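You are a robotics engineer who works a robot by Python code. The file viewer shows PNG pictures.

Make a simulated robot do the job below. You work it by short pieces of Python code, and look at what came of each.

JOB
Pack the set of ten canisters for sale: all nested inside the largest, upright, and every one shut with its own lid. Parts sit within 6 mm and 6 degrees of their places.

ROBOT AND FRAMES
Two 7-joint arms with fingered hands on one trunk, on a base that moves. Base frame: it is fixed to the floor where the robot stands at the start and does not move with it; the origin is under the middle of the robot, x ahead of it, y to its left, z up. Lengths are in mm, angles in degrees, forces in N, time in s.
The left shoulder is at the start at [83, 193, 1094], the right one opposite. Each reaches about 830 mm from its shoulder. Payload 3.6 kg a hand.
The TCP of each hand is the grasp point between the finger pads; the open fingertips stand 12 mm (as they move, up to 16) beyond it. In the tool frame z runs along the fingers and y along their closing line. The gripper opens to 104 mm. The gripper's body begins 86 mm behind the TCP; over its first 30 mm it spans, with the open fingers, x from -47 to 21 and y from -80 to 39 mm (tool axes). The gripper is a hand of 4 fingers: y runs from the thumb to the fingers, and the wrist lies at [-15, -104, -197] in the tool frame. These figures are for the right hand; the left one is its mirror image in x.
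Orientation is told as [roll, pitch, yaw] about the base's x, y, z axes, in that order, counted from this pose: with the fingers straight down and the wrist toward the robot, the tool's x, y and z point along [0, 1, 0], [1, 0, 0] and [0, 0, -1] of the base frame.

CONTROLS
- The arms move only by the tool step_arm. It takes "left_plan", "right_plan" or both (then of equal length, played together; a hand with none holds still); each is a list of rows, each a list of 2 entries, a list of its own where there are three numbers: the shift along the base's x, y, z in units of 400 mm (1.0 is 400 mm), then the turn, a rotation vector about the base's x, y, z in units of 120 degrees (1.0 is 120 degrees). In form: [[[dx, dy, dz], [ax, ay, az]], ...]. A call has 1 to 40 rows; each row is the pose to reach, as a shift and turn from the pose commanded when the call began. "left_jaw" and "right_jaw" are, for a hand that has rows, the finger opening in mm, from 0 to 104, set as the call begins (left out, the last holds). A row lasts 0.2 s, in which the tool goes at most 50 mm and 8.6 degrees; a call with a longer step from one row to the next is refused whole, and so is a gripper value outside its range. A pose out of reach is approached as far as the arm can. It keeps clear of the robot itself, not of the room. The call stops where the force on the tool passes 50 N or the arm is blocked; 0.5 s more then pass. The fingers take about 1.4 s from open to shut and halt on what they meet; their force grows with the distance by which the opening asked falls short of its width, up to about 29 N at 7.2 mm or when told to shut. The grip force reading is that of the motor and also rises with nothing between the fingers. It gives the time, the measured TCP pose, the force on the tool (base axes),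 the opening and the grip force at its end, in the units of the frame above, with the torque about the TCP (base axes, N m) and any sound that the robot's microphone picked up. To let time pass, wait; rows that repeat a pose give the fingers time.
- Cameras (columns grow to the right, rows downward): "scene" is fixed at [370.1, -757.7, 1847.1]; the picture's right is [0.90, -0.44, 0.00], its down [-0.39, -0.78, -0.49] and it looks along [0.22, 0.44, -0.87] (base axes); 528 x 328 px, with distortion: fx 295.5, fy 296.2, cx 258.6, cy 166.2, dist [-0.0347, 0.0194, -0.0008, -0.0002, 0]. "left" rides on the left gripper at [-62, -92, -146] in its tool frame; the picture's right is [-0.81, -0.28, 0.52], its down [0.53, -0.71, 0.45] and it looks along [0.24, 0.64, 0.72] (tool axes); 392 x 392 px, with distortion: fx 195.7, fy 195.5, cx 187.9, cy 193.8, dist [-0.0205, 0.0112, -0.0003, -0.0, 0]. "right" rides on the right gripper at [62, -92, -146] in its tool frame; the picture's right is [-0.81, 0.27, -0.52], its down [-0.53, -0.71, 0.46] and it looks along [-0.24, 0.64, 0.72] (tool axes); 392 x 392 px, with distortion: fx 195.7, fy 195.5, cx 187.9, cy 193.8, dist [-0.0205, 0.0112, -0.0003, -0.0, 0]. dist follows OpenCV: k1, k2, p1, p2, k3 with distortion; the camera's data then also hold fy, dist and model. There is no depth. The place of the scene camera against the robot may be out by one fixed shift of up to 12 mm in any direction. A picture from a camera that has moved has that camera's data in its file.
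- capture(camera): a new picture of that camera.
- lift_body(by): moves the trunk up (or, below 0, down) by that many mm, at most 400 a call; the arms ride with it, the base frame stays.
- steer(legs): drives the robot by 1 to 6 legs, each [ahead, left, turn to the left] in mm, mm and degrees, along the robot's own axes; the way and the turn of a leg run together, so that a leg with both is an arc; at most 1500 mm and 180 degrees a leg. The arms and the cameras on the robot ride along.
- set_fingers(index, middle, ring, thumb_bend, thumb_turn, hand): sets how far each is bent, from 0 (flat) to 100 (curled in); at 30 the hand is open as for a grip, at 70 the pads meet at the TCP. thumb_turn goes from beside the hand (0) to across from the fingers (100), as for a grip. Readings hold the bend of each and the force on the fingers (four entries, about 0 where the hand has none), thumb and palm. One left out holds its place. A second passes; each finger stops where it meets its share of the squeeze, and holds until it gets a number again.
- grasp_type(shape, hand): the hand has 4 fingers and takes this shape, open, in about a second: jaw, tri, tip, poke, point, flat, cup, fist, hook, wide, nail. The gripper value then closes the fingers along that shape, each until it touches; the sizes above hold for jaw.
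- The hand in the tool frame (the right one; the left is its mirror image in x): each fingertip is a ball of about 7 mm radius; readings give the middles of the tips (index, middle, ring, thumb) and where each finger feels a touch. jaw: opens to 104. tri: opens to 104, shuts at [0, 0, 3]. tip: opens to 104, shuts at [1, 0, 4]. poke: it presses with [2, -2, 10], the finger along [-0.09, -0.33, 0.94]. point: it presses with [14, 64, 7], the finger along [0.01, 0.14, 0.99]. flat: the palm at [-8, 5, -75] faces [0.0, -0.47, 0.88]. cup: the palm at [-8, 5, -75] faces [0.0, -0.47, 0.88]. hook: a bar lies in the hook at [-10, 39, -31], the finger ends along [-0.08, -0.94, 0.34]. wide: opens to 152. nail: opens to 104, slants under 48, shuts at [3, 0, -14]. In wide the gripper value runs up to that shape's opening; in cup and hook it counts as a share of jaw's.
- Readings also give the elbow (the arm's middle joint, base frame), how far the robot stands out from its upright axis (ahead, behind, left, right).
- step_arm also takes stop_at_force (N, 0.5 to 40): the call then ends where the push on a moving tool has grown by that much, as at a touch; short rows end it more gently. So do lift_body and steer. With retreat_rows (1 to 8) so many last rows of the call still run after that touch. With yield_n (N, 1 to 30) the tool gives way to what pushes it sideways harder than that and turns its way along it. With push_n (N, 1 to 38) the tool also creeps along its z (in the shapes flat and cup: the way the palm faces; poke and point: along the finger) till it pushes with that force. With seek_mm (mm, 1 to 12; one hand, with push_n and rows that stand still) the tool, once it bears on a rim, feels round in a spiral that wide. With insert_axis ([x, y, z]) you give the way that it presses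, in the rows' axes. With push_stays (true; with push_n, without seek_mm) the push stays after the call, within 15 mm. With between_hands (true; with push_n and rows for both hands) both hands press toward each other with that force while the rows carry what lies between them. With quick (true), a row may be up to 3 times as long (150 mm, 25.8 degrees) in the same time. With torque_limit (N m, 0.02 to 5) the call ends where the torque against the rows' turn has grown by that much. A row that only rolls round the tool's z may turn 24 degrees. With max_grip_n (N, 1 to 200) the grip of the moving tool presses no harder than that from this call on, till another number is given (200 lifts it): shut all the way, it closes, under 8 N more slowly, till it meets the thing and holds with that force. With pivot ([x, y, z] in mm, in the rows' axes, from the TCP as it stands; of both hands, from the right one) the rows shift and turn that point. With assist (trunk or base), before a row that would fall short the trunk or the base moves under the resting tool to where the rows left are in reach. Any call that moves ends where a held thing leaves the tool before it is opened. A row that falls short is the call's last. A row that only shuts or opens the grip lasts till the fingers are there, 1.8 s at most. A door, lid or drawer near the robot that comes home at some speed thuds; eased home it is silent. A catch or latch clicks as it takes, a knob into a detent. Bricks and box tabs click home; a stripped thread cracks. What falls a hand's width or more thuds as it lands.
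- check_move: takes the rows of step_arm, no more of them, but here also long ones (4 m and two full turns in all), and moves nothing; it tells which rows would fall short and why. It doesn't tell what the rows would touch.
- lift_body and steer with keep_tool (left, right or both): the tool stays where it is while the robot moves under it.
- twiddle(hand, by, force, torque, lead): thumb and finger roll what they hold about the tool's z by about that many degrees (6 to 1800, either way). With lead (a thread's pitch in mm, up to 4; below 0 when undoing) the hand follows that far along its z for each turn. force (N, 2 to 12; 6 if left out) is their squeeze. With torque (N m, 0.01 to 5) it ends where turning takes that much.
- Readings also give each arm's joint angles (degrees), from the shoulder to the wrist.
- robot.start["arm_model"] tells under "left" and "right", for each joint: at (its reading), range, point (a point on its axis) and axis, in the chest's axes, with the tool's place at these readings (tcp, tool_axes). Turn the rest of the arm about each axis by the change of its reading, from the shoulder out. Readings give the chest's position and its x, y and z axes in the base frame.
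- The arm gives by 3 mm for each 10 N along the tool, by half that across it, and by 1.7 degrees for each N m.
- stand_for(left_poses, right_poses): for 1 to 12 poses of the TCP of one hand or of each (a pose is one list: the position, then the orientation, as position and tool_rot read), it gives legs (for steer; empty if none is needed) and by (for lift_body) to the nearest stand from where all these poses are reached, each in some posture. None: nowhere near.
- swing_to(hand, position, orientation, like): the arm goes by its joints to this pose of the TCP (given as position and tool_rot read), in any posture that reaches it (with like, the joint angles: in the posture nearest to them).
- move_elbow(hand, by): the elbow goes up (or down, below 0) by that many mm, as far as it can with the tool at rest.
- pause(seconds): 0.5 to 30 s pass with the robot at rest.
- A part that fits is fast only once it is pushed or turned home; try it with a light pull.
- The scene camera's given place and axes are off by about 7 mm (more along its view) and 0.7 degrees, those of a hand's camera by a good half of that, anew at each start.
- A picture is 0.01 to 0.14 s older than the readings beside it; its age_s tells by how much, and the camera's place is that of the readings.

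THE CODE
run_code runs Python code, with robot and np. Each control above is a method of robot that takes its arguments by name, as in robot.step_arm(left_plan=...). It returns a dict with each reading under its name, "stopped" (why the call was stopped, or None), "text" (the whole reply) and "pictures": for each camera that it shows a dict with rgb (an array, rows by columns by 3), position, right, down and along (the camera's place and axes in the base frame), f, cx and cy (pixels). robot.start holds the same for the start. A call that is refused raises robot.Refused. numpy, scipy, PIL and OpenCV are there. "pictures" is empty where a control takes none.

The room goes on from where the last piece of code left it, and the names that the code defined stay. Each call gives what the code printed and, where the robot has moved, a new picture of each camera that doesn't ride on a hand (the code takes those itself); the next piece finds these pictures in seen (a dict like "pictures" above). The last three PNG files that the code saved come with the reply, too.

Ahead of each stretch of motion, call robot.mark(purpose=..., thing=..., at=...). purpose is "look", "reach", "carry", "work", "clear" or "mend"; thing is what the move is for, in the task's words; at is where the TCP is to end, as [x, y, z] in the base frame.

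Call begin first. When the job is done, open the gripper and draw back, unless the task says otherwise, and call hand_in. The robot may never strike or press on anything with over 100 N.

Request:
begin()

```text
The code runs in /workdir/runs/start0.
time: 0.0
left_position: [483.7, -26.9, 1131.4]
left_tool_rot: [0.1, 0.0, 0.0]
left_force: [-1.1, 0.3, -1.1]
left_torque: [-0.01, 0.03, 0.02]
left_width: 103.7
left_grasp_force: 0.1
left_shape: jaw
left_bend: [30.0, 30.0, 30.0, 30.0, 97.0]
left_finger forces: [0.0, 0.0, 0.0, 0.0, 0.0, 0.0]
left_fingertips: [[-5.8, 58.0, 2.8], [11.7, 59.9, 4.4], [28.6, 59.9, 1.0], [-0.3, -58.8, 1.7]]
left_joint angles: [137.6, 13.2, -61.4, 100.1, 70.6, -115.2, 77.0]
left_elbow: [377.3, 238.2, 1185.1]
right_position: [285.9, -420.5, 1118.3]
right_tool_rot: [0.1, 0.0, 0.2]
right_force: [0.0, 0.0, -0.7]
right_torque: [-0.02, -0.01, -0.01]
right_width: 103.3
right_grasp_force: 0.1
right_shape: jaw
right_bend: [30.0, 30.0, 30.0, 30.0, 97.0]
right_finger forces: [0.0, 0.1, 0.1, 0.0, 0.1, 0.1]
right_fingertips: [[5.8, 58.2, 3.0], [-11.0, 58.4, 3.8], [-28.3, 58.9, 0.3], [-0.2, -59.5, 2.5]]
right_joint angles: [-0.3, 77.4, 97.9, 121.9, 101.4, -115.2, 21.5]
right_elbow: [58.2, -503.0, 1064.8]
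trunk travel left (down, up): [-325.0, 211.0]
robot x, y, heading: [-1.8, 0.2, 0.0]
stands out: [560.0, 279.0, 304.0, 564.0]
chest position: [65.7, 0.7, 1105.3]
chest axes: [[0.8388, 0.0, -0.5444], [0.0, 1.0, 0.0], [0.5444, 0.0, 0.8388]]
at 0 s; pictures: scene
```

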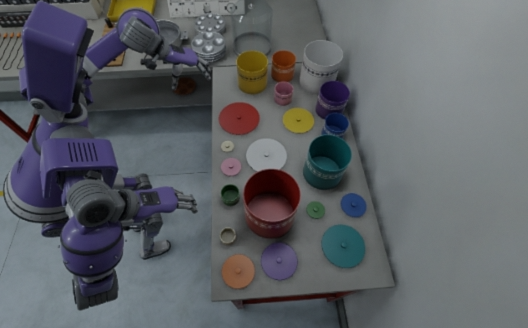

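```python
import numpy as np, cv2
from PIL import Image
print(robot.start.keys())
for k,v in robot.start.items():
    if k not in('pictures','text'): print(k,v)
p=robot.start['pictures']['scene']
print({k:v for k,v in p.items() if k!='rgb'})
im=Image.fromarray(p['rgb']).crop((190,20,410,320)).resize((220*5,300*5),Image.BICUBIC); im.save('s.png')
for c in('left','right'):
    r=robot.capture(camera=c)
    q=r['pictures'][c]
    print({k:v for k,v in q.items() if k!='rgb'})
    Image.fromarray(q['rgb']).resize((784,784),Image.BICUBIC).save(c+'.png')
```

```text
dict_keys(['stopped', 'text', 'time', 'left_position', 'left_tool_rot', 'left_force', 'left_torque', 'left_width', 'left_grasp_force', 'left_shape', 'left_bend', 'left_finger forces', 'left_fingertips', 'left_joint angles', 'left_elbow', 'right_position', 'right_tool_rot', 'right_force', 'right_torque', 'right_width', 'right_grasp_force', 'right_shape', 'right_bend', 'right_finger forces', 'right_fingertips', 'right_joint angles', 'right_elbow', 'trunk travel left (down, up)', 'robot x, y, heading', 'stands out', 'chest position', 'chest axes', 'pictures', 'arm_model'])
stopped None
time 0.0
left_position [483.7, -26.9, 1131.4]
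left_tool_rot [0.1, 0.0, 0.0]
left_force [-1.1, 0.3, -1.1]
left_torque [-0.01, 0.03, 0.02]
left_width 103.7
left_grasp_force 0.1
left_shape jaw
left_bend [30.0, 30.0, 30.0, 30.0, 97.0]
left_finger forces [0.0, 0.0, 0.0, 0.0, 0.0, 0.0]
left_fingertips [[-5.8, 58.0, 2.8], [11.7, 59.9, 4.4], [28.6, 59.9, 1.0], [-0.3, -58.8, 1.7]]
left_joint angles [137.6, 13.2, -61.4, 100.1, 70.6, -115.2, 77.0]
left_elbow [377.3, 238.2, 1185.1]
right_position [285.9, -420.5, 1118.3]
right_tool_rot [0.1, 0.0, 0.2]
right_force [0.0, 0.0, -0.7]
right_torque [-0.02, -0.01, -0.01]
right_width 103.3
right_grasp_force 0.1
right_shape jaw
right_bend [30.0, 30.0, 30.0, 30.0, 97.0]
right_finger forces [0.0, 0.1, 0.1, 0.0, 0.1, 0.1]
right_fingertips [[5.8, 58.2, 3.0], [-11.0, 58.4, 3.8], [-28.3, 58.9, 0.3], [-0.2, -59.5, 2.5]]
right_joint angles [-0.3, 77.4, 97.9, 121.9, 101.4, -115.2, 21.5]
right_elbow [58.2, -503.0, 1064.8]
trunk travel left (down, up) [-325.0, 211.0]
robot x, y, heading [-1.8, 0.2, 0.0]
stands out [560.0, 279.0, 304.0, 564.0]
chest position [65.7, 0.7, 1105.3]
chest axes [[0.8388, 0.0, -0.5444], [0.0, 1.0, 0.0], [0.5444, 0.0, 0.8388]]
arm_model {'left': {'at': [137.58, 13.2, -61.42, 100.09, 70.59, -115.17, 76.97], 'range': [[-66.0, 170.0], [-23.0, 147.0], [-147.0, 147.0], [2.0, 144.0], [-164.0, 164.0], [-115.0, 115.0], [-172.0, 172.0]], 'point': [[20.0, 124.6, 0.0], [20.0, 192.6, 0.0], [81.5, 214.0, 67.3], [218.6, 238.9, 237.9], [205.9, 159.9, 292.1], [141.4, -12.8, 358.2], [193.1, -12.8, 339.4]], 'axis': [[0.0, -1.0, 0.0], [-0.7382, 0.0, 0.6746], [-0.6568, -0.2284, -0.7187], [0.722, -0.4657, -0.5118], [0.3294, 0.8818, -0.3376], [-0.334, -0.2256, -0.9152], [-0.9394, -0.0001, 0.3429]], 'slides': [False, False, False, False, False, False, False], 'tcp': [336.4, -27.8, 249.5], 'tool_axes':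 [[-0.0001, 1.0, -0.0001], [0.8392, 0.0001, 0.5439], [0.5439, 0.0, -0.8392]]}, 'right': {'at': [-0.3, 77.37, 97.88, 121.87, 101.37, -115.17, 21.46], 'range': [[-66.0, 170.0], [-23.0, 147.0], [-147.0, 147.0], [2.0, 144.0], [-164.0, 164.0], [-115.0, 115.0], [-172.0, 172.0]], 'point': [[20.0, -124.6, 0.0], [20.0, -192.6, 0.0], [19.9, -283.9, -20.5], [15.8, -503.4, -40.0], [3.4, -500.4, 55.8], [-18.4, -435.5, 239.3], [33.3, -435.4, 220.5]], 'axis': [[0.0, -1.0, 0.0], [-1.0, 0.0, 0.0053], [-0.0011, -0.9758, -0.2187], [-0.9912, 0.03, -0.1286], [-0.1115, 0.3312, 0.9369], [0.1261, -0.9305, 0.3439], [0.9396, 0.0008, -0.3423]], 'slides': [False, False, False, False, False, False, False], 'tcp': [176.6, -420.3, 130.7], 'tool_axes': [[-0.0009, 1.0, -0.0002], [0.8388, 0.0009, 0.5444], [0.5444, 0.0003, -0.8388]]}}
{'position': array([ 370.1, -757.7, 1847.1]), 'right': array([ 0.8956, -0.4449,  0.    ]), 'down': array([-0.388 , -0.781 , -0.4894]), 'along': array([ 0.2177,  0.4383, -0.8721]), 'f': 295.5, 'cx': 258.6, 'cy': 166.2, 'fy': 296.2, 'dist': array([-0.0347,  0.0194, -0.0008, -0.0002,  0.    ]), 'model': 'radial', 'age_s': 0.05}
{'position': array([ 391.6,  -89.6, 1275.8]), 'right': array([-0.2761, -0.8106, -0.5164]), 'down': array([-0.7144,  0.5325, -0.4538]), 'along': array([ 0.643 ,  0.2437, -0.7261]), 'f': 195.7, 'cx': 187.9, 'cy': 193.8, 'fy': 195.5, 'dist': array([-0.0205,  0.0112, -0.0003, -0.    ,  0.    ]), 'model': 'radial', 'age_s': 0.05}
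{'position': array([ 193.2, -357. , 1264.6]), 'right': array([ 0.2761, -0.81  ,  0.5174]), 'down': array([-0.7137, -0.5333, -0.4541]), 'along': array([ 0.6438, -0.2439, -0.7253]), 'f': 195.7, 'cx': 187.9, 'cy': 193.8, 'fy': 195.5, 'dist': array([-0.0205,  0.0112, -0.0003, -0.    ,  0.    ]), 'model': 'radial', 'age_s': 0.028}
at 0 s; pictures: s.png, left.png, right.png
```

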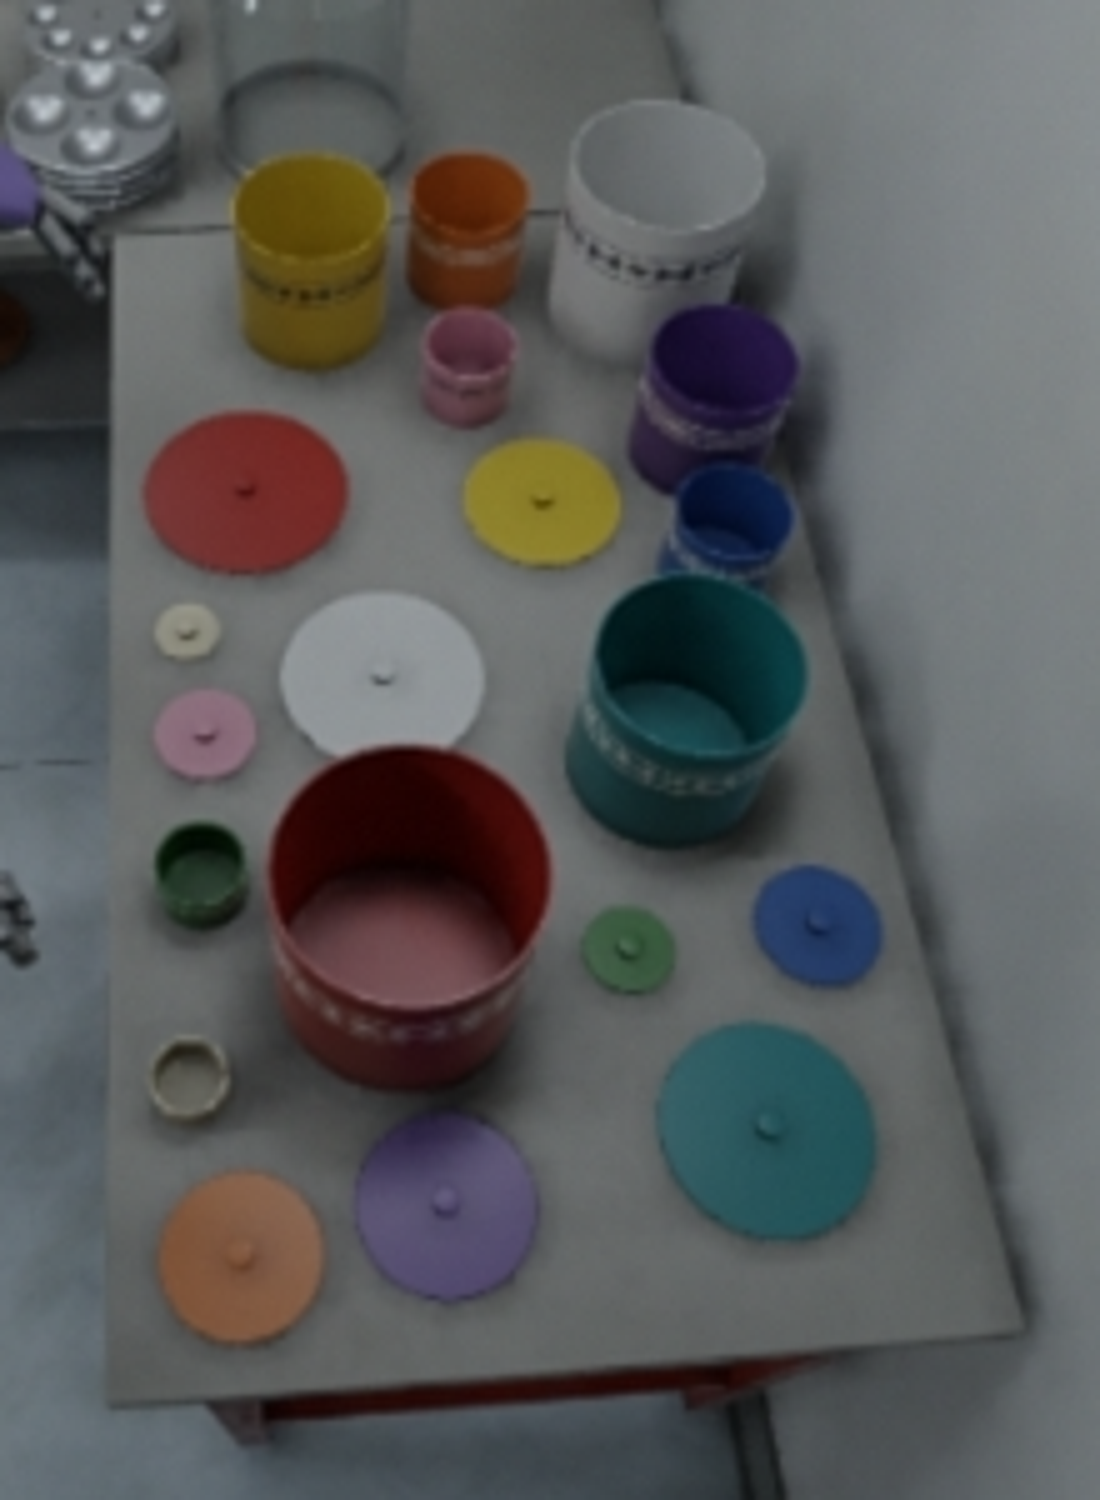

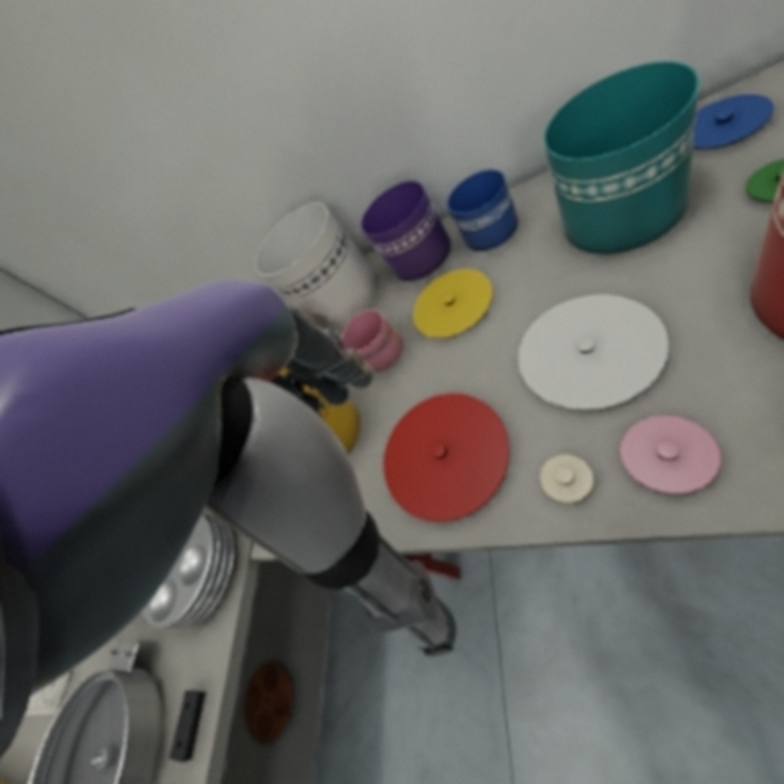

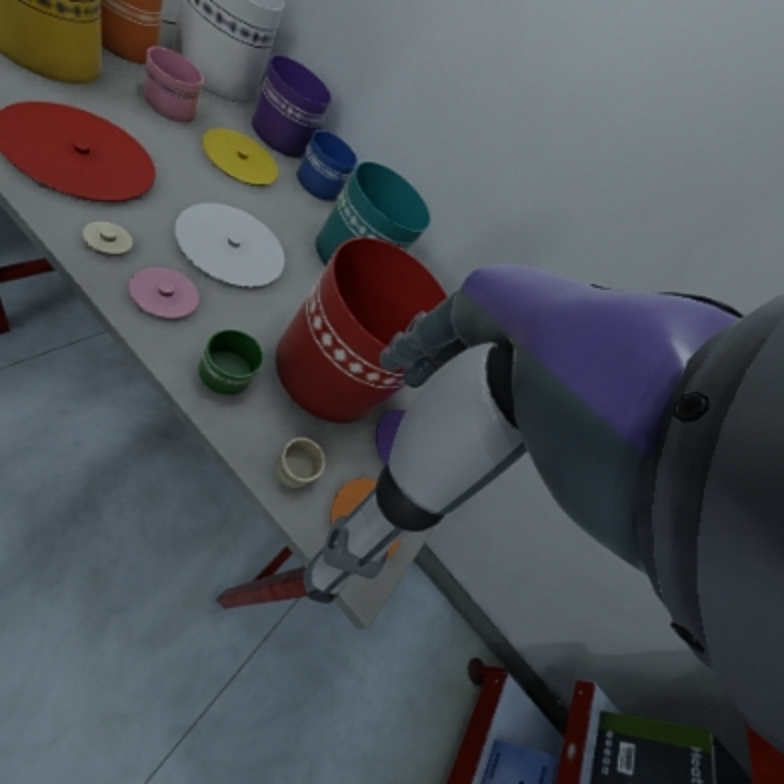

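```python
import pickle, os
from scipy.optimize import least_squares
from scipy.spatial.transform import Rotation as Rot
def Rcam(p): return np.array([p['right'],p['down'],p['along']],float)
def Kof(p): return np.array([[p['f'],0,p['cx']],[0,p['fy'],p['cy']],[0,0,1.]])
def proj(p,X):
    X=np.atleast_2d(np.array(X,float))
    Y=(X-p['position'])@Rcam(p).T
    x=Y[:,0]/Y[:,2]; y=Y[:,1]/Y[:,2]
    k1,k2,p1,p2,k3=p['dist']; r2=x*x+y*y
    d=1+k1*r2+k2*r2*r2+k3*r2**3
    xd=x*d+2*p1*x*y+p2*(r2+2*x*x); yd=y*d+p1*(r2+2*y*y)+2*p2*x*y
    return np.stack([p['f']*xd+p['cx'],p['fy']*yd+p['cy']],1)
def ray(p,uv):
    uv=np.atleast_2d(np.array(uv,float))
    n=cv2.undistortPoints(uv.reshape(-1,1,2),Kof(p),np.array(p['dist'],float)).reshape(-1,2)
    d=np.c_[n,np.ones(len(n))]@np.linalg.inv(Rcam(p)).T
    return d/np.linalg.norm(d,axis=1,keepdims=True)
def onz(p,uv,z):
    d=ray(p,uv); t=(z-p['position'][2])/d[:,2]
    return p['position']+d*t[:,None]
def tri(obs):
    A=np.zeros((3,3));b=np.zeros(3)
    for p,uv in obs:
        d=ray(p,uv)[0]; M=np.eye(3)-np.outer(d,d); A+=M;b+=M@p['position']
    X=np.linalg.solve(A,b)
    return X,[np.round(proj(p,X)[0]-uv,1) for p,uv in obs]
def avgcap(c,n=6):
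    ims=[];
    for i in range(n):
        q=robot.capture(camera=c)['pictures'][c]; ims.append(q['rgb'].astype(float))
    q=dict(q); q['rgb']=np.clip(np.mean(ims,0),0,255).astype(np.uint8); q['f32']=np.mean(ims,0)
    return q
S0=avgcap('scene');L0=avgcap('left');R0=avgcap('right')
print(robot.capture(camera='scene')['time'])
kn={'red':((246,487),(439,451),(82,148)),'white':((384,674),(587,346),(235,241)),'cream':((186,628),(565,475),(108,235)),
'pink':((205,731),(668,450),(166,289)),'yellow':((542,499),(450,299),(243,153)),'blue':((819,921),(724,117),None)}
for k,(s,l,r) in kn.items():
    obs=[(S0,np.array([190+(s[0]+.5)/5-.5,20+(s[1]+.5)/5-.5])),(L0,(np.array(l)+.5)/2-.5)]
    if r: obs.append((R0,(np.array(r)+.5)/2-.5))
    X,e=tri(obs); print(k,X.round(1),e, tri(obs[1:])[0].round(1) if r else '')
def zoom(p,box,s,name,gain=1.0):
    im=Image.fromarray(np.clip(p['rgb'].astype(float)*gain,0,255).astype(np.uint8)).crop(box).resize(((box[2]-box[0])*s,(box[3]-box[1])*s),Image.BICUBIC); im.save(name)
zoom(S0,(200,30,380,190),7,'a.png',1.4)
zoom(S0,(200,150,400,310),7,'b.png',1.4)
zoom(L0,(120,20,392,280),5,'c.png',1.2)
```

```text
Traceback (most recent call last):
  File "code2", line 36, in <module>
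    print(robot.capture(camera='scene')['time'])
          ~~~~~~~~~~~~~~~~~~~~~~~~~~~~~^^^^^^^^
KeyError: 'time'
at 0 s; pictures: none, as the robot has not moved
```

```python
print(robot.capture(camera='scene').keys())
kn={'red':((246,487),(439,451),(82,148)),'white':((384,674),(587,346),(235,241)),'cream':((186,628),(565,475),(108,235)),
'pink':((205,731),(668,450),(166,289)),'yellow':((542,499),(450,299),(243,153)),'blue':((819,921),(724,117),None)}
for k,(s,l,r) in kn.items():
    obs=[(S0,np.array([190+(s[0]+.5)/5-.5,20+(s[1]+.5)/5-.5])),(L0,(np.array(l)+.5)/2-.5)]
    if r: obs.append((R0,(np.array(r)+.5)/2-.5))
    X,e=tri(obs); print(k,X.round(1),e, tri(obs[1:])[0].round(1) if r else '')
def zoom(p,box,s,name,gain=1.0):
    im=Image.fromarray(np.clip(p['rgb'].astype(float)*gain,0,255).astype(np.uint8)).crop(box).resize(((box[2]-box[0])*s,(box[3]-box[1])*s),Image.BICUBIC); im.save(name)
zoom(S0,(200,30,380,190),7,'a.png',1.4)
zoom(S0,(200,150,400,310),7,'b.png',1.4)
zoom(L0,(120,20,392,280),5,'c.png',1.2)
```

```text
dict_keys(['stopped', 'text', 'taken', 'pictures'])
red [652.   14.2 821.5] [array([-1. ,  1.1]), array([-1.9, -3.3]), array([-1.5,  0.6])] [639.9   7.4 832.3]
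white [ 672.2 -209.2  823.4] [array([-1.3,  0.8]), array([-2.6, -2.8]), array([-0.3,  1.2])] [ 659.6 -209.4  834.2]
cream [ 544.7 -102.3  829.5] [array([-1.1,  1.1]), array([-2.2, -3.4]), array([-1.1,  0.1])] [ 538.3 -104.6  834.8]
pink [ 520.3 -196.   830.3] [array([-1.2,  0.6]), array([-2.5, -3.7]), array([-0.8,  0.7])] [ 514.1 -196.3  836.9]
yellow [ 881.9 -107.8  818.4] [array([-0.8,  0.4]), array([-1.7, -1.7]), array([-0.1,  1.6])] [ 861.4 -110.9  832.5]
blue [ 871.7 -543.3  812.9] [array([-0.6,  0.8]), array([-1.4, -0.6])]
at 0 s; pictures: a.png, b.png, c.png
```

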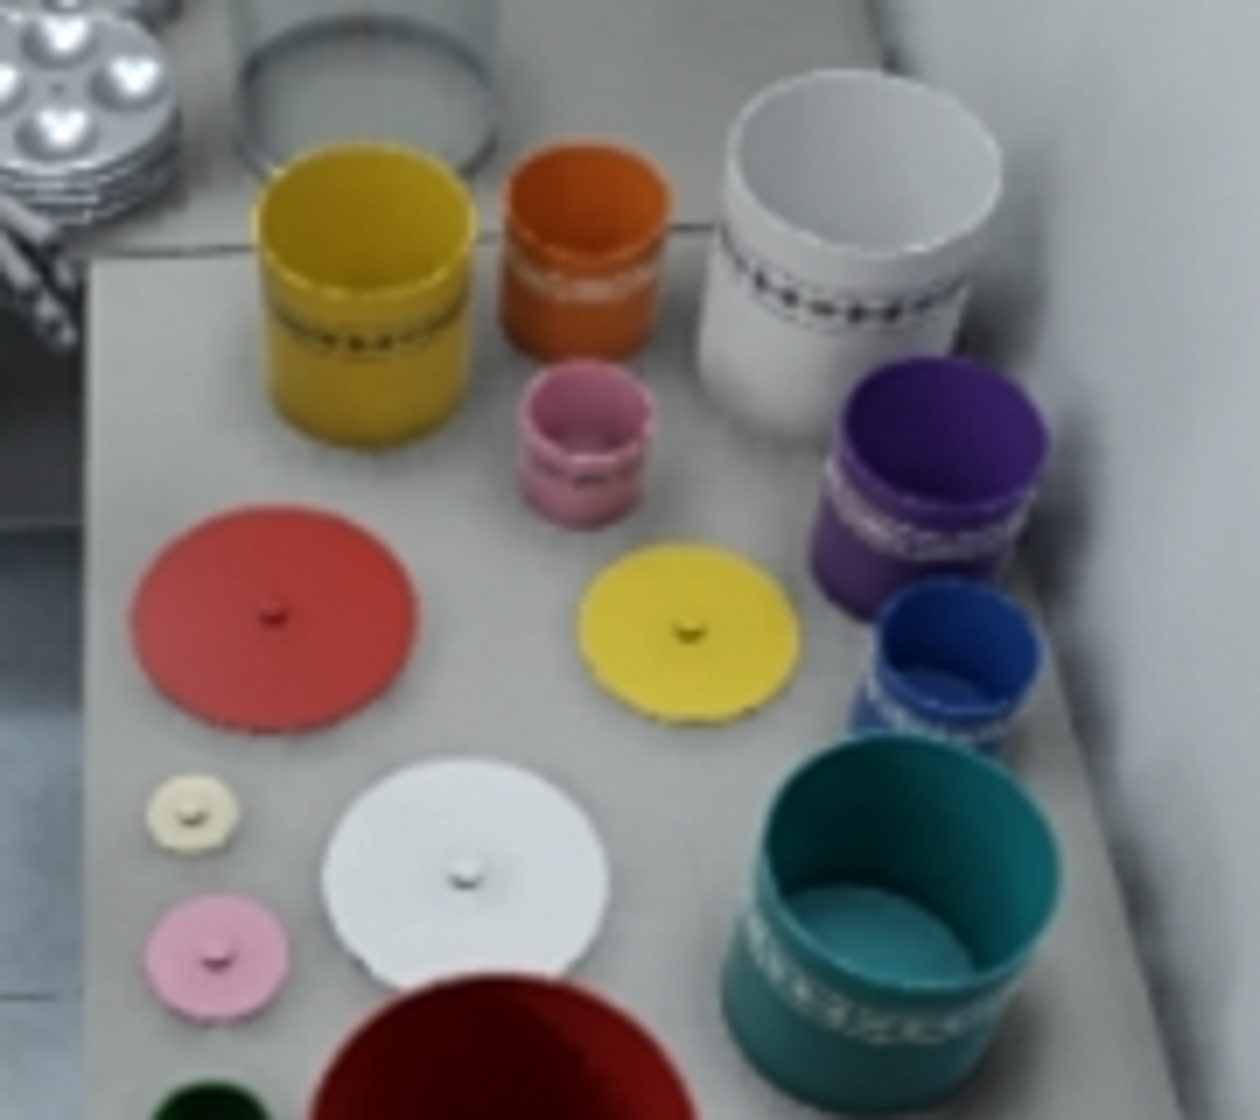

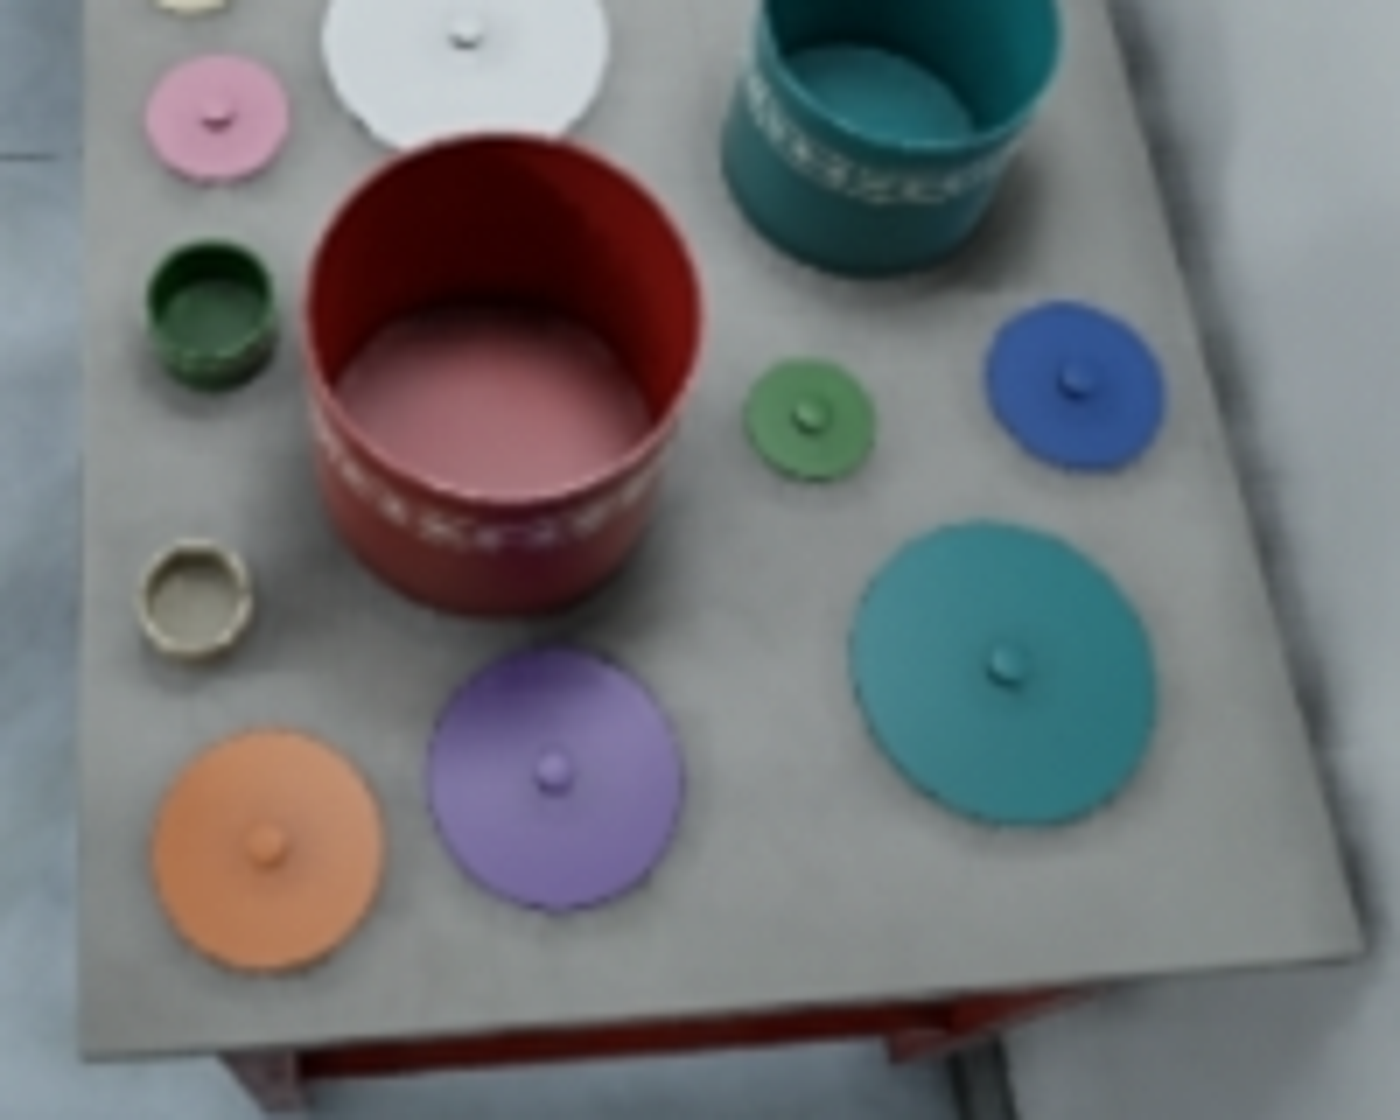

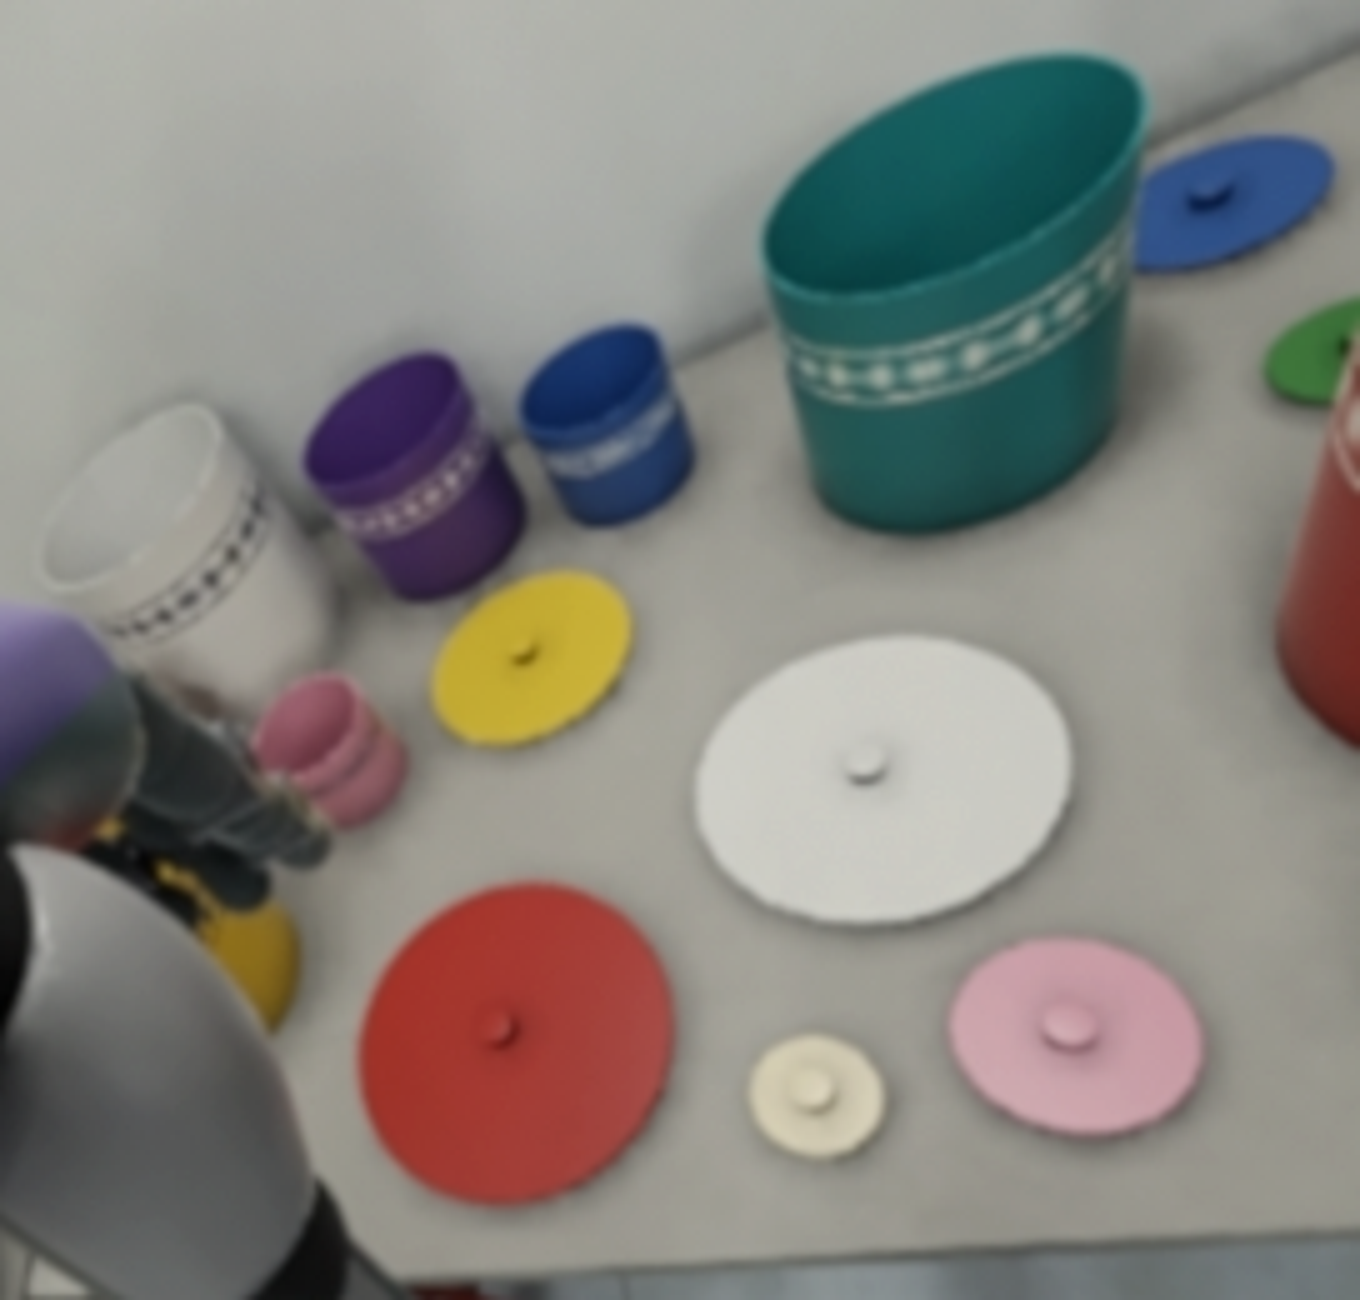

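```python
zoom(R0,(0,0,240,290),5,'c.png',1.5)
def A(u,v): return np.array([200+(u+.5)/7-.5,30+(v+.5)/7-.5])
def B(u,v): return np.array([200+(u+.5)/7-.5,150+(v+.5)/7-.5])
ZT=812
def circ(P):
    P=np.array(P)[:,:2]; M=np.c_[2*P,np.ones(len(P))]; s=np.linalg.lstsq(M,(P**2).sum(1),rcond=None)[0]
    return s[:2],np.sqrt(s[2]+s[0]**2+s[1]**2)
lidpts={'red':[A(131,620),A(417,615),A(275,505),A(272,731)],'yellow':[A(578,630),A(800,638),A(683,542),A(692,722)],
'cream':[A(146,815),A(240,812),A(195,773),A(192,854)],'pink':[A(146,958),A(290,956),A(218,893),A(216,1021)],
'white':[A(322,880),A(608,882),A(465,758),A(370,970)],'green':[B(744,415),B(876,425),B(805,358),B(815,480)],
'blue':[B(985,378),B(1165,395),B(1065,301),B(1090,470)],'teal':[B(850,660),B(1157,690),B(985,520),B(1020,826)],
'purple':[B(427,775),B(685,778),B(555,645),B(558,910)],'orange':[B(151,850),B(385,845),B(268,728),B(265,970)]}
lid0={}
for k,v in lidpts.items():
    c,r=circ(onz(S0,v,ZT+6)); lid0[k]=(c,r); print('lid',k,c.round(0),round(2*r,1))
canpts={'red':([B(306,315),B(704,315),B(500,130),B(505,505)],B(500,615)),'teal':([A(762,850),A(1060,870),A(895,733),A(930,997)],B(875,272)),
'white':([A(727,165),A(1002,170),A(850,69),A(875,258)],A(815,437)),'yellow':([A(254,220),A(477,218),A(368,143),A(362,298)],A(365,446)),
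'purple':([A(840,430),A(1048,438),A(935,356),A(950,512)],A(900,622)),'orange':([A(503,200),A(672,200),A(585,143),A(585,262)],A(578,364)),
'blue':([A(875,640),A(1042,655),A(950,578),A(968,714)],None),'pink':([A(522,410),A(655,410),A(588,359),A(588,464)],A(580,526)),
'green':([B(146,300),B(275,298),B(212,240),B(208,360)],B(212,390)),'cream':([B(137,598),B(253,595),B(196,538),B(192,657)],B(195,667))}
can0={}
th=np.linspace(0,2*np.pi,180,endpoint=False)
def ring(c,r,z,t=th): return np.c_[c[0]+r*np.cos(t),c[1]+r*np.sin(t),np.full(len(t),z)]
for k,(v,b) in canpts.items():
    best=None
    for h in range(10,260):
        c,r=circ(onz(S0,v,ZT+h))
        if b is None: e=abs(h-95)
        else: e=abs(proj(S0,ring(c,r,ZT))[:,1].max()-b[1])
        if best is None or e<best[0]: best=(e,h,c,r)
    can0[k]=(best[2],best[3],best[1]); print('can',k,best[2].round(0),round(2*best[3],1),best[1])
print(onz(S0,[B(82,1058),B(1363,948),A(90,260),A(720,235)],ZT).round(0))
```

```text
lid red [658.  19.] 179.6
lid yellow [ 886. -107.] 140.4
lid cream [553. -95.] 56.5
lid pink [ 527. -191.] 82.9
lid white [ 678. -206.] 166.5
lid green [ 734. -497.] 69.0
lid blue [ 871. -544.] 96.1
lid teal [ 750. -653.] 152.5
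lid purple [ 527. -599.] 125.6
lid orange [ 387. -567.] 111.6
can red [ 578. -433.] 182.6 175
can teal [ 848. -369.] 155.5 137
can white [1097.   71.] 173.3 154
can yellow [806. 188.] 140.6 129
can purple [1052. -107.] 126.0 103
can orange [964. 178.] 113.1 90
can blue [ 974. -241.] 96.1 95
can pink [891.  39.] 87.5 59
can green [ 474. -309.] 68.2 42
can cream [ 404. -445.] 59.0 22
[[ 272. -614.  812.]
 [ 830. -840.  812.]
 [ 675.  371.  812.]
 [1089.  194.  812.]]
at 0 s; pictures: c.png
```

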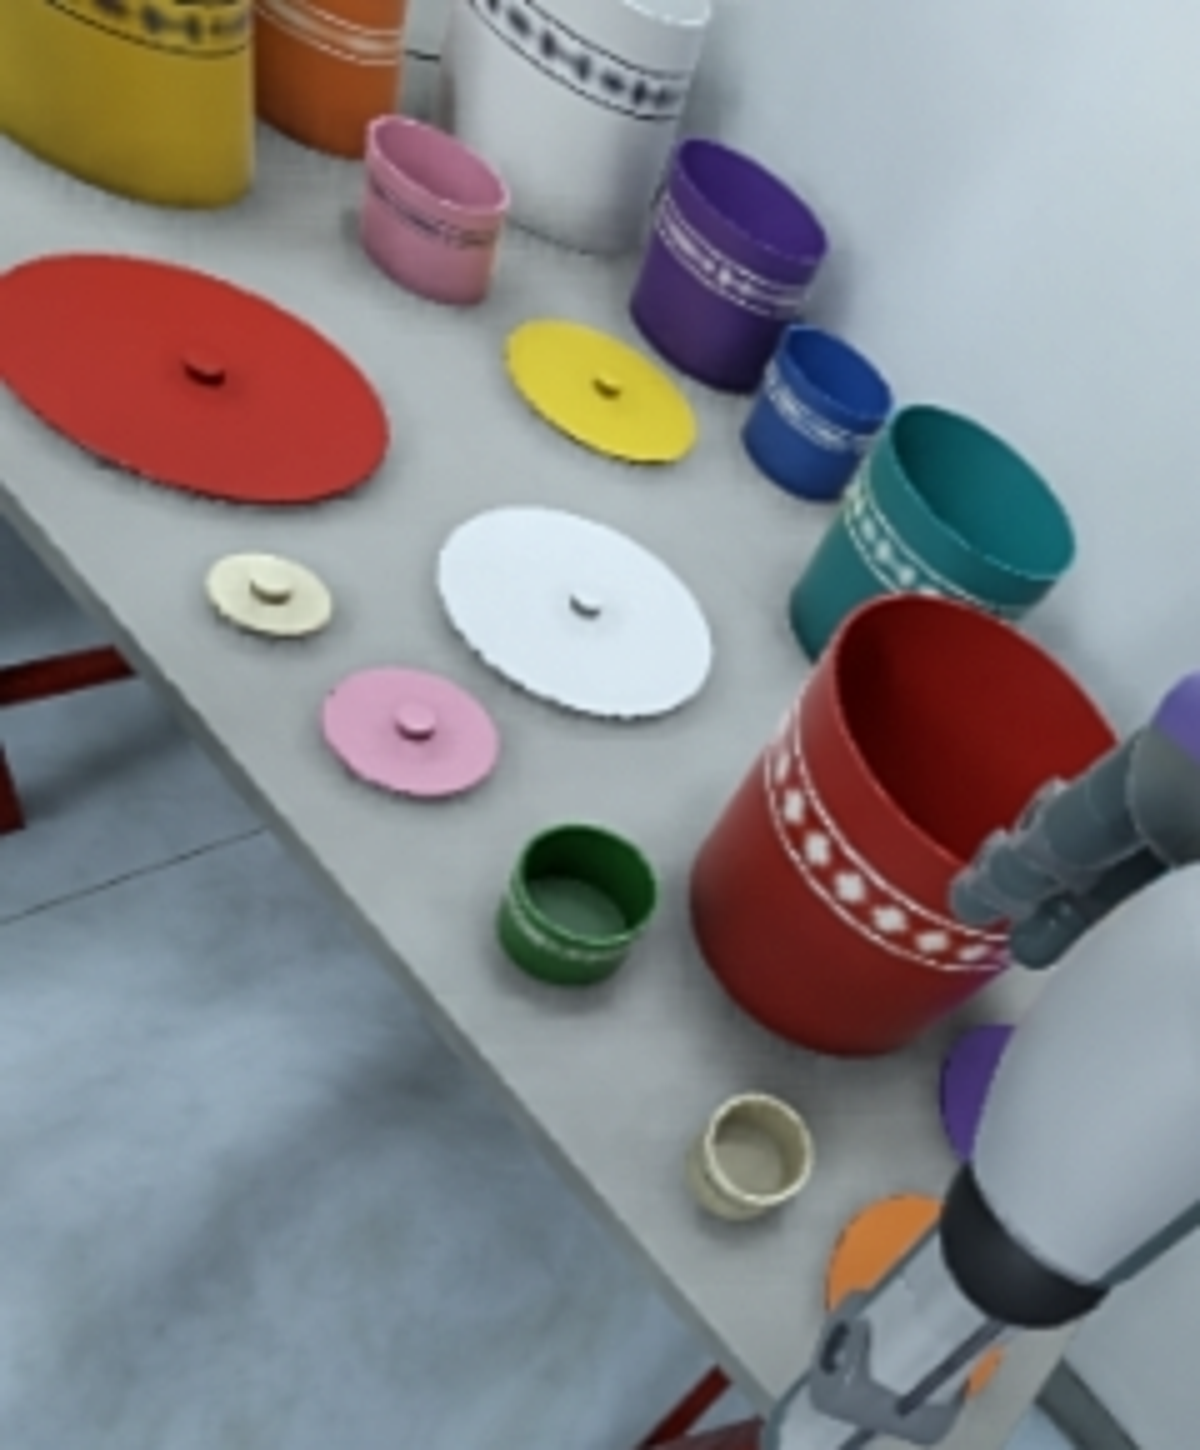

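```python
lib = r'''
import numpy as np, cv2
from PIL import Image, ImageDraw
from scipy.optimize import least_squares
from scipy.spatial.transform import Rotation as Rot
from scipy.ndimage import map_coordinates, gaussian_filter1d
NAMES=['red','white','teal','yellow','purple','orange','blue','pink','green','cream']
def corr(p,d):
    # d: shift (3, camera axes, mm), rot (3, camera axes, deg)
    R=Rcam(p); u,s,vt=np.linalg.svd(R); R=u@vt
    q=dict(p); q['position']=np.array(p['position'])+R.T@d[:3]
    R2=Rot.from_rotvec(np.radians(d[3:6])).as_matrix().T@R
    q['right'],q['down'],q['along']=R2
    return q
def sil_params(p,c,r,z0,z1,n=72):
    # silhouette of an upright cylinder as (angle, height fraction)
    C=p['position']; t=np.linspace(0,2*np.pi,n,endpoint=False)
    dx,dy=C[0]-c[0],C[1]-c[1]; D=np.hypot(dx,dy); a0=np.arctan2(dy,dx)
    if D<=r*1.001: return np.c_[t,np.ones(n),np.zeros(n)]
    al=np.arccos(r/D); rel=(t-a0+np.pi)%(2*np.pi)-np.pi
    out=[(a,0. if abs(e)<al else 1.,0) for a,e in zip(t,rel) if abs(abs(e)-al)>0.06]
    if z1-z0>15:
        m=max(2,int((z1-z0)/10))
        for f in np.linspace(0.12,0.88,m): out+= [(a0+al,f,1),(a0-al,f,1)]
    return np.array(out)
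def cylpts(c,r,z0,z1,sp):
    return np.c_[c[0]+r*np.cos(sp[:,0]),c[1]+r*np.sin(sp[:,0]),z0+(z1-z0)*sp[:,1]]
def occl(p,X,cyls):
    C=p['position']; o=np.zeros(len(X),bool); d=X-C
    for (c,r,z0,z1) in cyls:
        f=C[:2]-c; a=(d[:,:2]**2).sum(1); b=2*d[:,:2]@f; cc=f@f-r*r; disc=b*b-4*a*cc
        ok=disc>0; sq=np.sqrt(np.maximum(disc,0)); t0=(-b-sq)/(2*a); t1=(-b+sq)/(2*a)
        ta=(z1-C[2])/d[:,2]; tb=(z0-C[2])/d[:,2]; lo=np.maximum(np.maximum(t0,np.minimum(ta,tb)),0); hi=np.minimum(np.minimum(t1,np.maximum(ta,tb)),0.999)
        o|=ok&(lo<hi)
    return o
def lin(im): return im
def edge_search(img,uv,nrm,w=3.0,mask=None,thr=6):
    s=np.arange(-w-1,w+1.01,0.2); H,W=img.shape[:2]
    tg=np.c_[-nrm[:,1],nrm[:,0]]; prof=0
    for o in(-0.7,0,0.7):
        P=uv[:,None,:]+nrm[:,None,:]*s[None,:,None]+o*tg[:,None,:]
        prof=prof+np.stack([map_coordinates(img[:,:,k],[P[...,1],P[...,0]],order=3,mode='nearest') for k in range(3)],-1)/3
    g=gaussian_filter1d(prof,2.0,axis=1,order=1)/0.2
    gc=g-g.mean(-1,keepdims=True)
    m=np.sqrt(0.35*(g**2).sum(-1)+1.5*(gc**2).sum(-1))
    m2=m*np.exp(-0.5*(s/(1.3*w))**2)[None]; m2[:,:5]=0; m2[:,-5:]=0
    j=m2.argmax(1); i=np.arange(len(uv))
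    for _ in range(3):
        j=np.clip(j,2,len(s)-3); j=j+(m[i,j+1]>m[i,j]).astype(int)-(m[i,j-1]>m[i,j]).astype(int)
    j=np.clip(j,1,len(s)-2)
    a,b,c=m[i,j-1],m[i,j],m[i,j+1]; off=s[j]+0.2*np.clip(0.5*(a-c)/np.minimum(a-2*b+c,-1e-6),-1,1)
    ok=(b>thr)&(np.abs(off)<w)&(uv[:,0]>3)&(uv[:,0]<W-4)&(uv[:,1]>3)&(uv[:,1]<H-4)
    if mask is not None:
        ok&=~mask[np.clip(uv[:,1].round().astype(int),0,H-1),np.clip(uv[:,0].round().astype(int),0,W-1)]
    return uv+nrm*off[:,None],ok,b
def measure(p,cyl,others,w,mask=None,n=72,sp=None,thr=6):
    c,r,z0,z1=cyl
    if sp is None: sp=sil_params(p,c,r,z0,z1,n)
    X=cylpts(c,r,z0,z1,sp)
    Y=(X-p['position'])@Rcam(p).T
    front=(Y[:,2]>20)&(np.abs(Y[:,0])<1.2*Y[:,2])&(np.abs(Y[:,1])<1.2*Y[:,2])
    sp=sp[front]; X=X[front]
    if len(sp)==0: return None
    uv=proj(p,X)
    T=np.where(sp[:,2:3]>0,np.array([[0,0,1.]]),np.c_[-np.sin(sp[:,0]),np.cos(sp[:,0]),0*sp[:,0]])
    t=proj(p,X+0.3*T)-uv; t/=np.linalg.norm(t,axis=1,keepdims=True); nrm=np.c_[t[:,1],-t[:,0]]
    cen=proj(p,[[c[0],c[1],(z0+z1)/2]])[0]; nrm*=np.sign(((uv-cen)*nrm).sum(1))[:,None]
    e,ok,st=edge_search(p['f32'] if 'f32' in p else p['rgb'].astype(float),uv,nrm,w,mask,thr)
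    ok&=~occl(p,X,[(o[0],o[1]+5,o[2],o[3]+4) for o in others])
    if ok.sum()<4: return None
    return sp[ok],e[ok],nrm[ok],st[ok]
def overlay(p,cyls,box,s,name,gain=1.3,pts=None,rims=True):
    im=Image.fromarray(np.clip(p['rgb'].astype(float)*gain,0,255).astype(np.uint8)).crop(box).resize(((box[2]-box[0])*s,(box[3]-box[1])*s),Image.BICUBIC)
    d=ImageDraw.Draw(im)
    def put(uv,col,r=1):
        for u,v in uv:
            x=(u+.5-box[0])*s-.5;y=(v+.5-box[1])*s-.5
            if abs(x)<1e4 and abs(y)<1e4: d.ellipse([x-r,y-r,x+r,y+r],fill=col)
    for (c,r,z0,z1) in cyls:
        sp=sil_params(p,c,r,z0,z1); X=cylpts(c,r,z0,z1,sp)
        if rims: X=np.r_[X,ring(c,r,z1)[::3]]
        Y=(X-p['position'])@Rcam(p).T; X=X[(Y[:,2]>20)&(np.abs(Y[:,0])<1.3*Y[:,2])&(np.abs(Y[:,1])<1.3*Y[:,2])]
        if len(X): put(proj(p,X),(0,255,0))
    if pts is not None: put(pts,(255,0,255),2)
    im.save(name)
'''
open('lib1.py','w').write(lib); exec(lib)
def polymask(pts):
    m=np.zeros((392,392),np.uint8); cv2.fillPoly(m,[np.array(pts,np.int32)],1); return m>0
MR=polymask([(188,172),(225,140),(235,128),(392,140),(392,392),(300,392),(260,240),(200,290),(160,305),(148,290),(185,240),(195,200),(188,185)])
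ML=polymask([(0,160),(130,135),(165,158),(190,190),(175,205),(160,205),(190,260),(232,310),(222,332),(190,325),(110,262),(0,350)])
views=[dict(p=S0,cam='scene',mask=None),dict(p=L0,cam='left',mask=ML),dict(p=R0,cam='right',mask=MR)]
# first: camera offsets from the knobs
def resk(x):
    r=[]; cams=[corr(S0,x[0:6]),corr(L0,x[6:12]),corr(R0,x[12:18])]
    for i,(k,(s,l,rr)) in enumerate(kn.items()):
        X=np.r_[x[19+2*i:21+2*i],x[18]]
        r+=list((proj(cams[0],X)[0]-np.array([190+(s[0]+.5)/5-.5,20+(s[1]+.5)/5-.5]))/0.4)
        r+=list((proj(cams[1],X)[0]-((np.array(l)+.5)/2-.5))/0.4)
        if rr: r+=list((proj(cams[2],X)[0]-((np.array(rr)+.5)/2-.5))/0.4)
    return np.r_[r,x[:18]/PRI]
PRI=np.array([7,7,9,.5,.5,.5]+[2.5,2.5,3.5,.3,.3,.3]*2)
x0=np.r_[np.zeros(18),825,np.concatenate([lid0[k][0] for k in kn])]
s=least_squares(resk,x0); print(s.x[:18].round(2).reshape(3,6),s.x[18],s.x[19:].reshape(-1,2).round(1),s.cost); print(s.fun[:-18].round(1))
xk=s.x
```

```text
[[-2.65  0.27 14.35 -0.1  -0.18 -0.75]
 [-1.78 -1.79  3.07  0.5   0.   -0.13]
 [ 0.65  2.54 -3.26 -0.14 -0.13 -0.05]] 827.4692447305483 [[ 645.8    9.6]
 [ 667.7 -209.8]
 [ 544.  -102.8]
 [ 520.1 -196.2]
 [ 870.4 -110.3]
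 [ 863.1 -535.8]] 10.02671205726465
[ 0.1  0.2  0.8 -0.9 -0.9 -0.5 -0.9  0.3 -0.4 -0.3  0.3  0.1  0.7  0.6
 -0.1  0.5  0.1 -0.2  0.1  0.  -0.5  0.2  0.2  0.9  0.2 -0.5  0.   0.7
  0.5  0.2 -0.3 -0.6  0.1 -0.5]
at 0 s; pictures: none, as the robot has not moved
```

```python
camd={'scene':xk[0:6].copy(),'left':xk[6:12].copy(),'right':xk[12:18].copy()}
Sc=corr(S0,camd['scene'])
ZT=813.
cans={};lids={}
for i,k in enumerate(NAMES):
    c,r=circ(onz(Sc,lidpts[k],ZT+7)); lids[k]=[c[0],c[1],r]
    h=172-16*i
    c,r=circ(onz(Sc,canpts[k][0],ZT+h)); cans[k]=[c[0],c[1],r,h]
LZ=[4.,7.]
def cylset():
    d={}
    for k in NAMES:
        d['c_'+k]=(np.array(cans[k][:2]),cans[k][2],ZT,ZT+cans[k][3])
        d['l_'+k]=(np.array(lids[k][:2]),lids[k][2],ZT+LZ[0],ZT+LZ[1])
    return d
def bundle(views,w,verbose=True):
    global ZT,LZ
    cs=cylset(); obs=[]
    for vi,v in enumerate(views):
        p=corr(v['p'],camd[v['cam']]); v['pts']=[]
        for k,cy in cs.items():
            if k in v.get('skip',()): continue
            m=measure(p,cy,[o for kk,o in cs.items() if kk!=k and kk[0]=='c' and kk not in v.get('skip',())],w,v['mask'],n=48)
            if m is not None: obs.append((vi,k)+m); v['pts'].append(m[1])
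    def unpack(x):
        return {'scene':x[0:6],'left':x[6:12],'right':x[12:18]},x[18],x[19:21],x[21:61].reshape(10,4),x[61:91].reshape(10,3),x[91:94]
    def res(x):
        cd,zt,lz,C,L,bias=unpack(x); ps=[corr(v['p'],cd[v['cam']]) for v in views]; r=[]
        for vi,k,sp,e,nrm,st in obs:
            i=NAMES.index(k[2:])
            X=cylpts(C[i,:2],C[i,2],zt,zt+C[i,3],sp) if k[0]=='c' else cylpts(L[i,:2],L[i,2],zt+lz[0],zt+lz[1],sp)
            b=bias[['scene','left','right'].index(views[vi]['cam'])]
            d=(((proj(ps[vi],X)-e)*nrm).sum(1)+b)/0.3
            r.append(np.sign(d)*np.sqrt(np.log1p(d*d))*0.6)
        return np.r_[np.concatenate(r),x[:18]/PRI,(lz[1]-lz[0]-3)/1,(lz[1]-7)/4,bias/0.2,np.diff(C[:,3],2)/3,np.diff(C[:,2],2)/1,(C[:,2]-L[:,2])/1.5]
    x0=np.r_[camd['scene'],camd['left'],camd['right'],ZT,LZ,np.array([cans[k] for k in NAMES]).ravel(),np.array([lids[k] for k in NAMES]).ravel(),0,0,0]
    s=least_squares(res,x0,max_nfev=15)
    cd,ZT,LZ,C,L,bias=unpack(s.x); camd.update({k:v.copy() for k,v in cd.items()})
    for i,k in enumerate(NAMES): cans[k]=list(C[i]); lids[k]=list(L[i])
    if verbose:
        sd=np.sqrt(np.diag(np.linalg.inv(s.jac.T@s.jac)))
        print('cost',s.cost,len(s.fun),'ZT',ZT,sd[18],'LZ',LZ,'bias',bias); print(s.x[:18].round(2).reshape(3,6))
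        for k in NAMES: print(k,np.round(cans[k],1),np.round(lids[k],1))
import time;t=time.time()
for w in(4,3,2,1.5): bundle(views,w,w==1.5)
print(time.time()-t)
cs=list(cylset().values())
overlay(corr(S0,camd['scene']),cs,(200,30,400,300),5,'a.png')
overlay(corr(L0,camd['left']),cs,(120,20,392,280),5,'b.png')
overlay(corr(R0,camd['right']),cs,(0,0,240,290),5,'c.png')
```

```text
cost 198.8012758062119 2340 ZT 814.7124704802031 4.600002046331369 LZ [5.6688519  7.24415993] bias [-0.02534573 -0.10173599 -0.05679075]
[[-4.96 -2.37 21.72 -0.33 -0.05 -0.88]
 [-1.85 -2.4   6.3   0.44  0.35 -0.16]
 [ 1.5   3.48 -6.5  -0.12  0.19 -0.44]]
red [ 569.8 -434.9   87.2  182.2] [644.2   7.6  87.3]
white [1062.2   53.3   80.8  166.6] [ 668.  -210.2   80.7]
teal [ 829.7 -369.9   73.3  148.4] [ 745.3 -645.5   74.9]
yellow [783.3 169.1  65.9 131.1] [ 869.3 -110.8   66.5]
purple [1022.5 -115.9   59.   115.2] [ 523.3 -593.8   60. ]
orange [934.8 159.6  52.1  98.2] [ 388.4 -565.6   53.2]
blue [ 965.  -233.2   45.5   82.2] [ 861.9 -536.6   46.8]
pink [867.2  26.6  39.3  67.1] [ 520.4 -197.2   39.4]
green [ 468.7 -315.9   32.1   49. ] [ 725.7 -493.5   34.4]
cream [ 402.1 -449.3   24.4   30.8] [ 544.  -103.8   25.8]
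77.06603956222534
at 0 s; pictures: a.png, b.png, c.png
```

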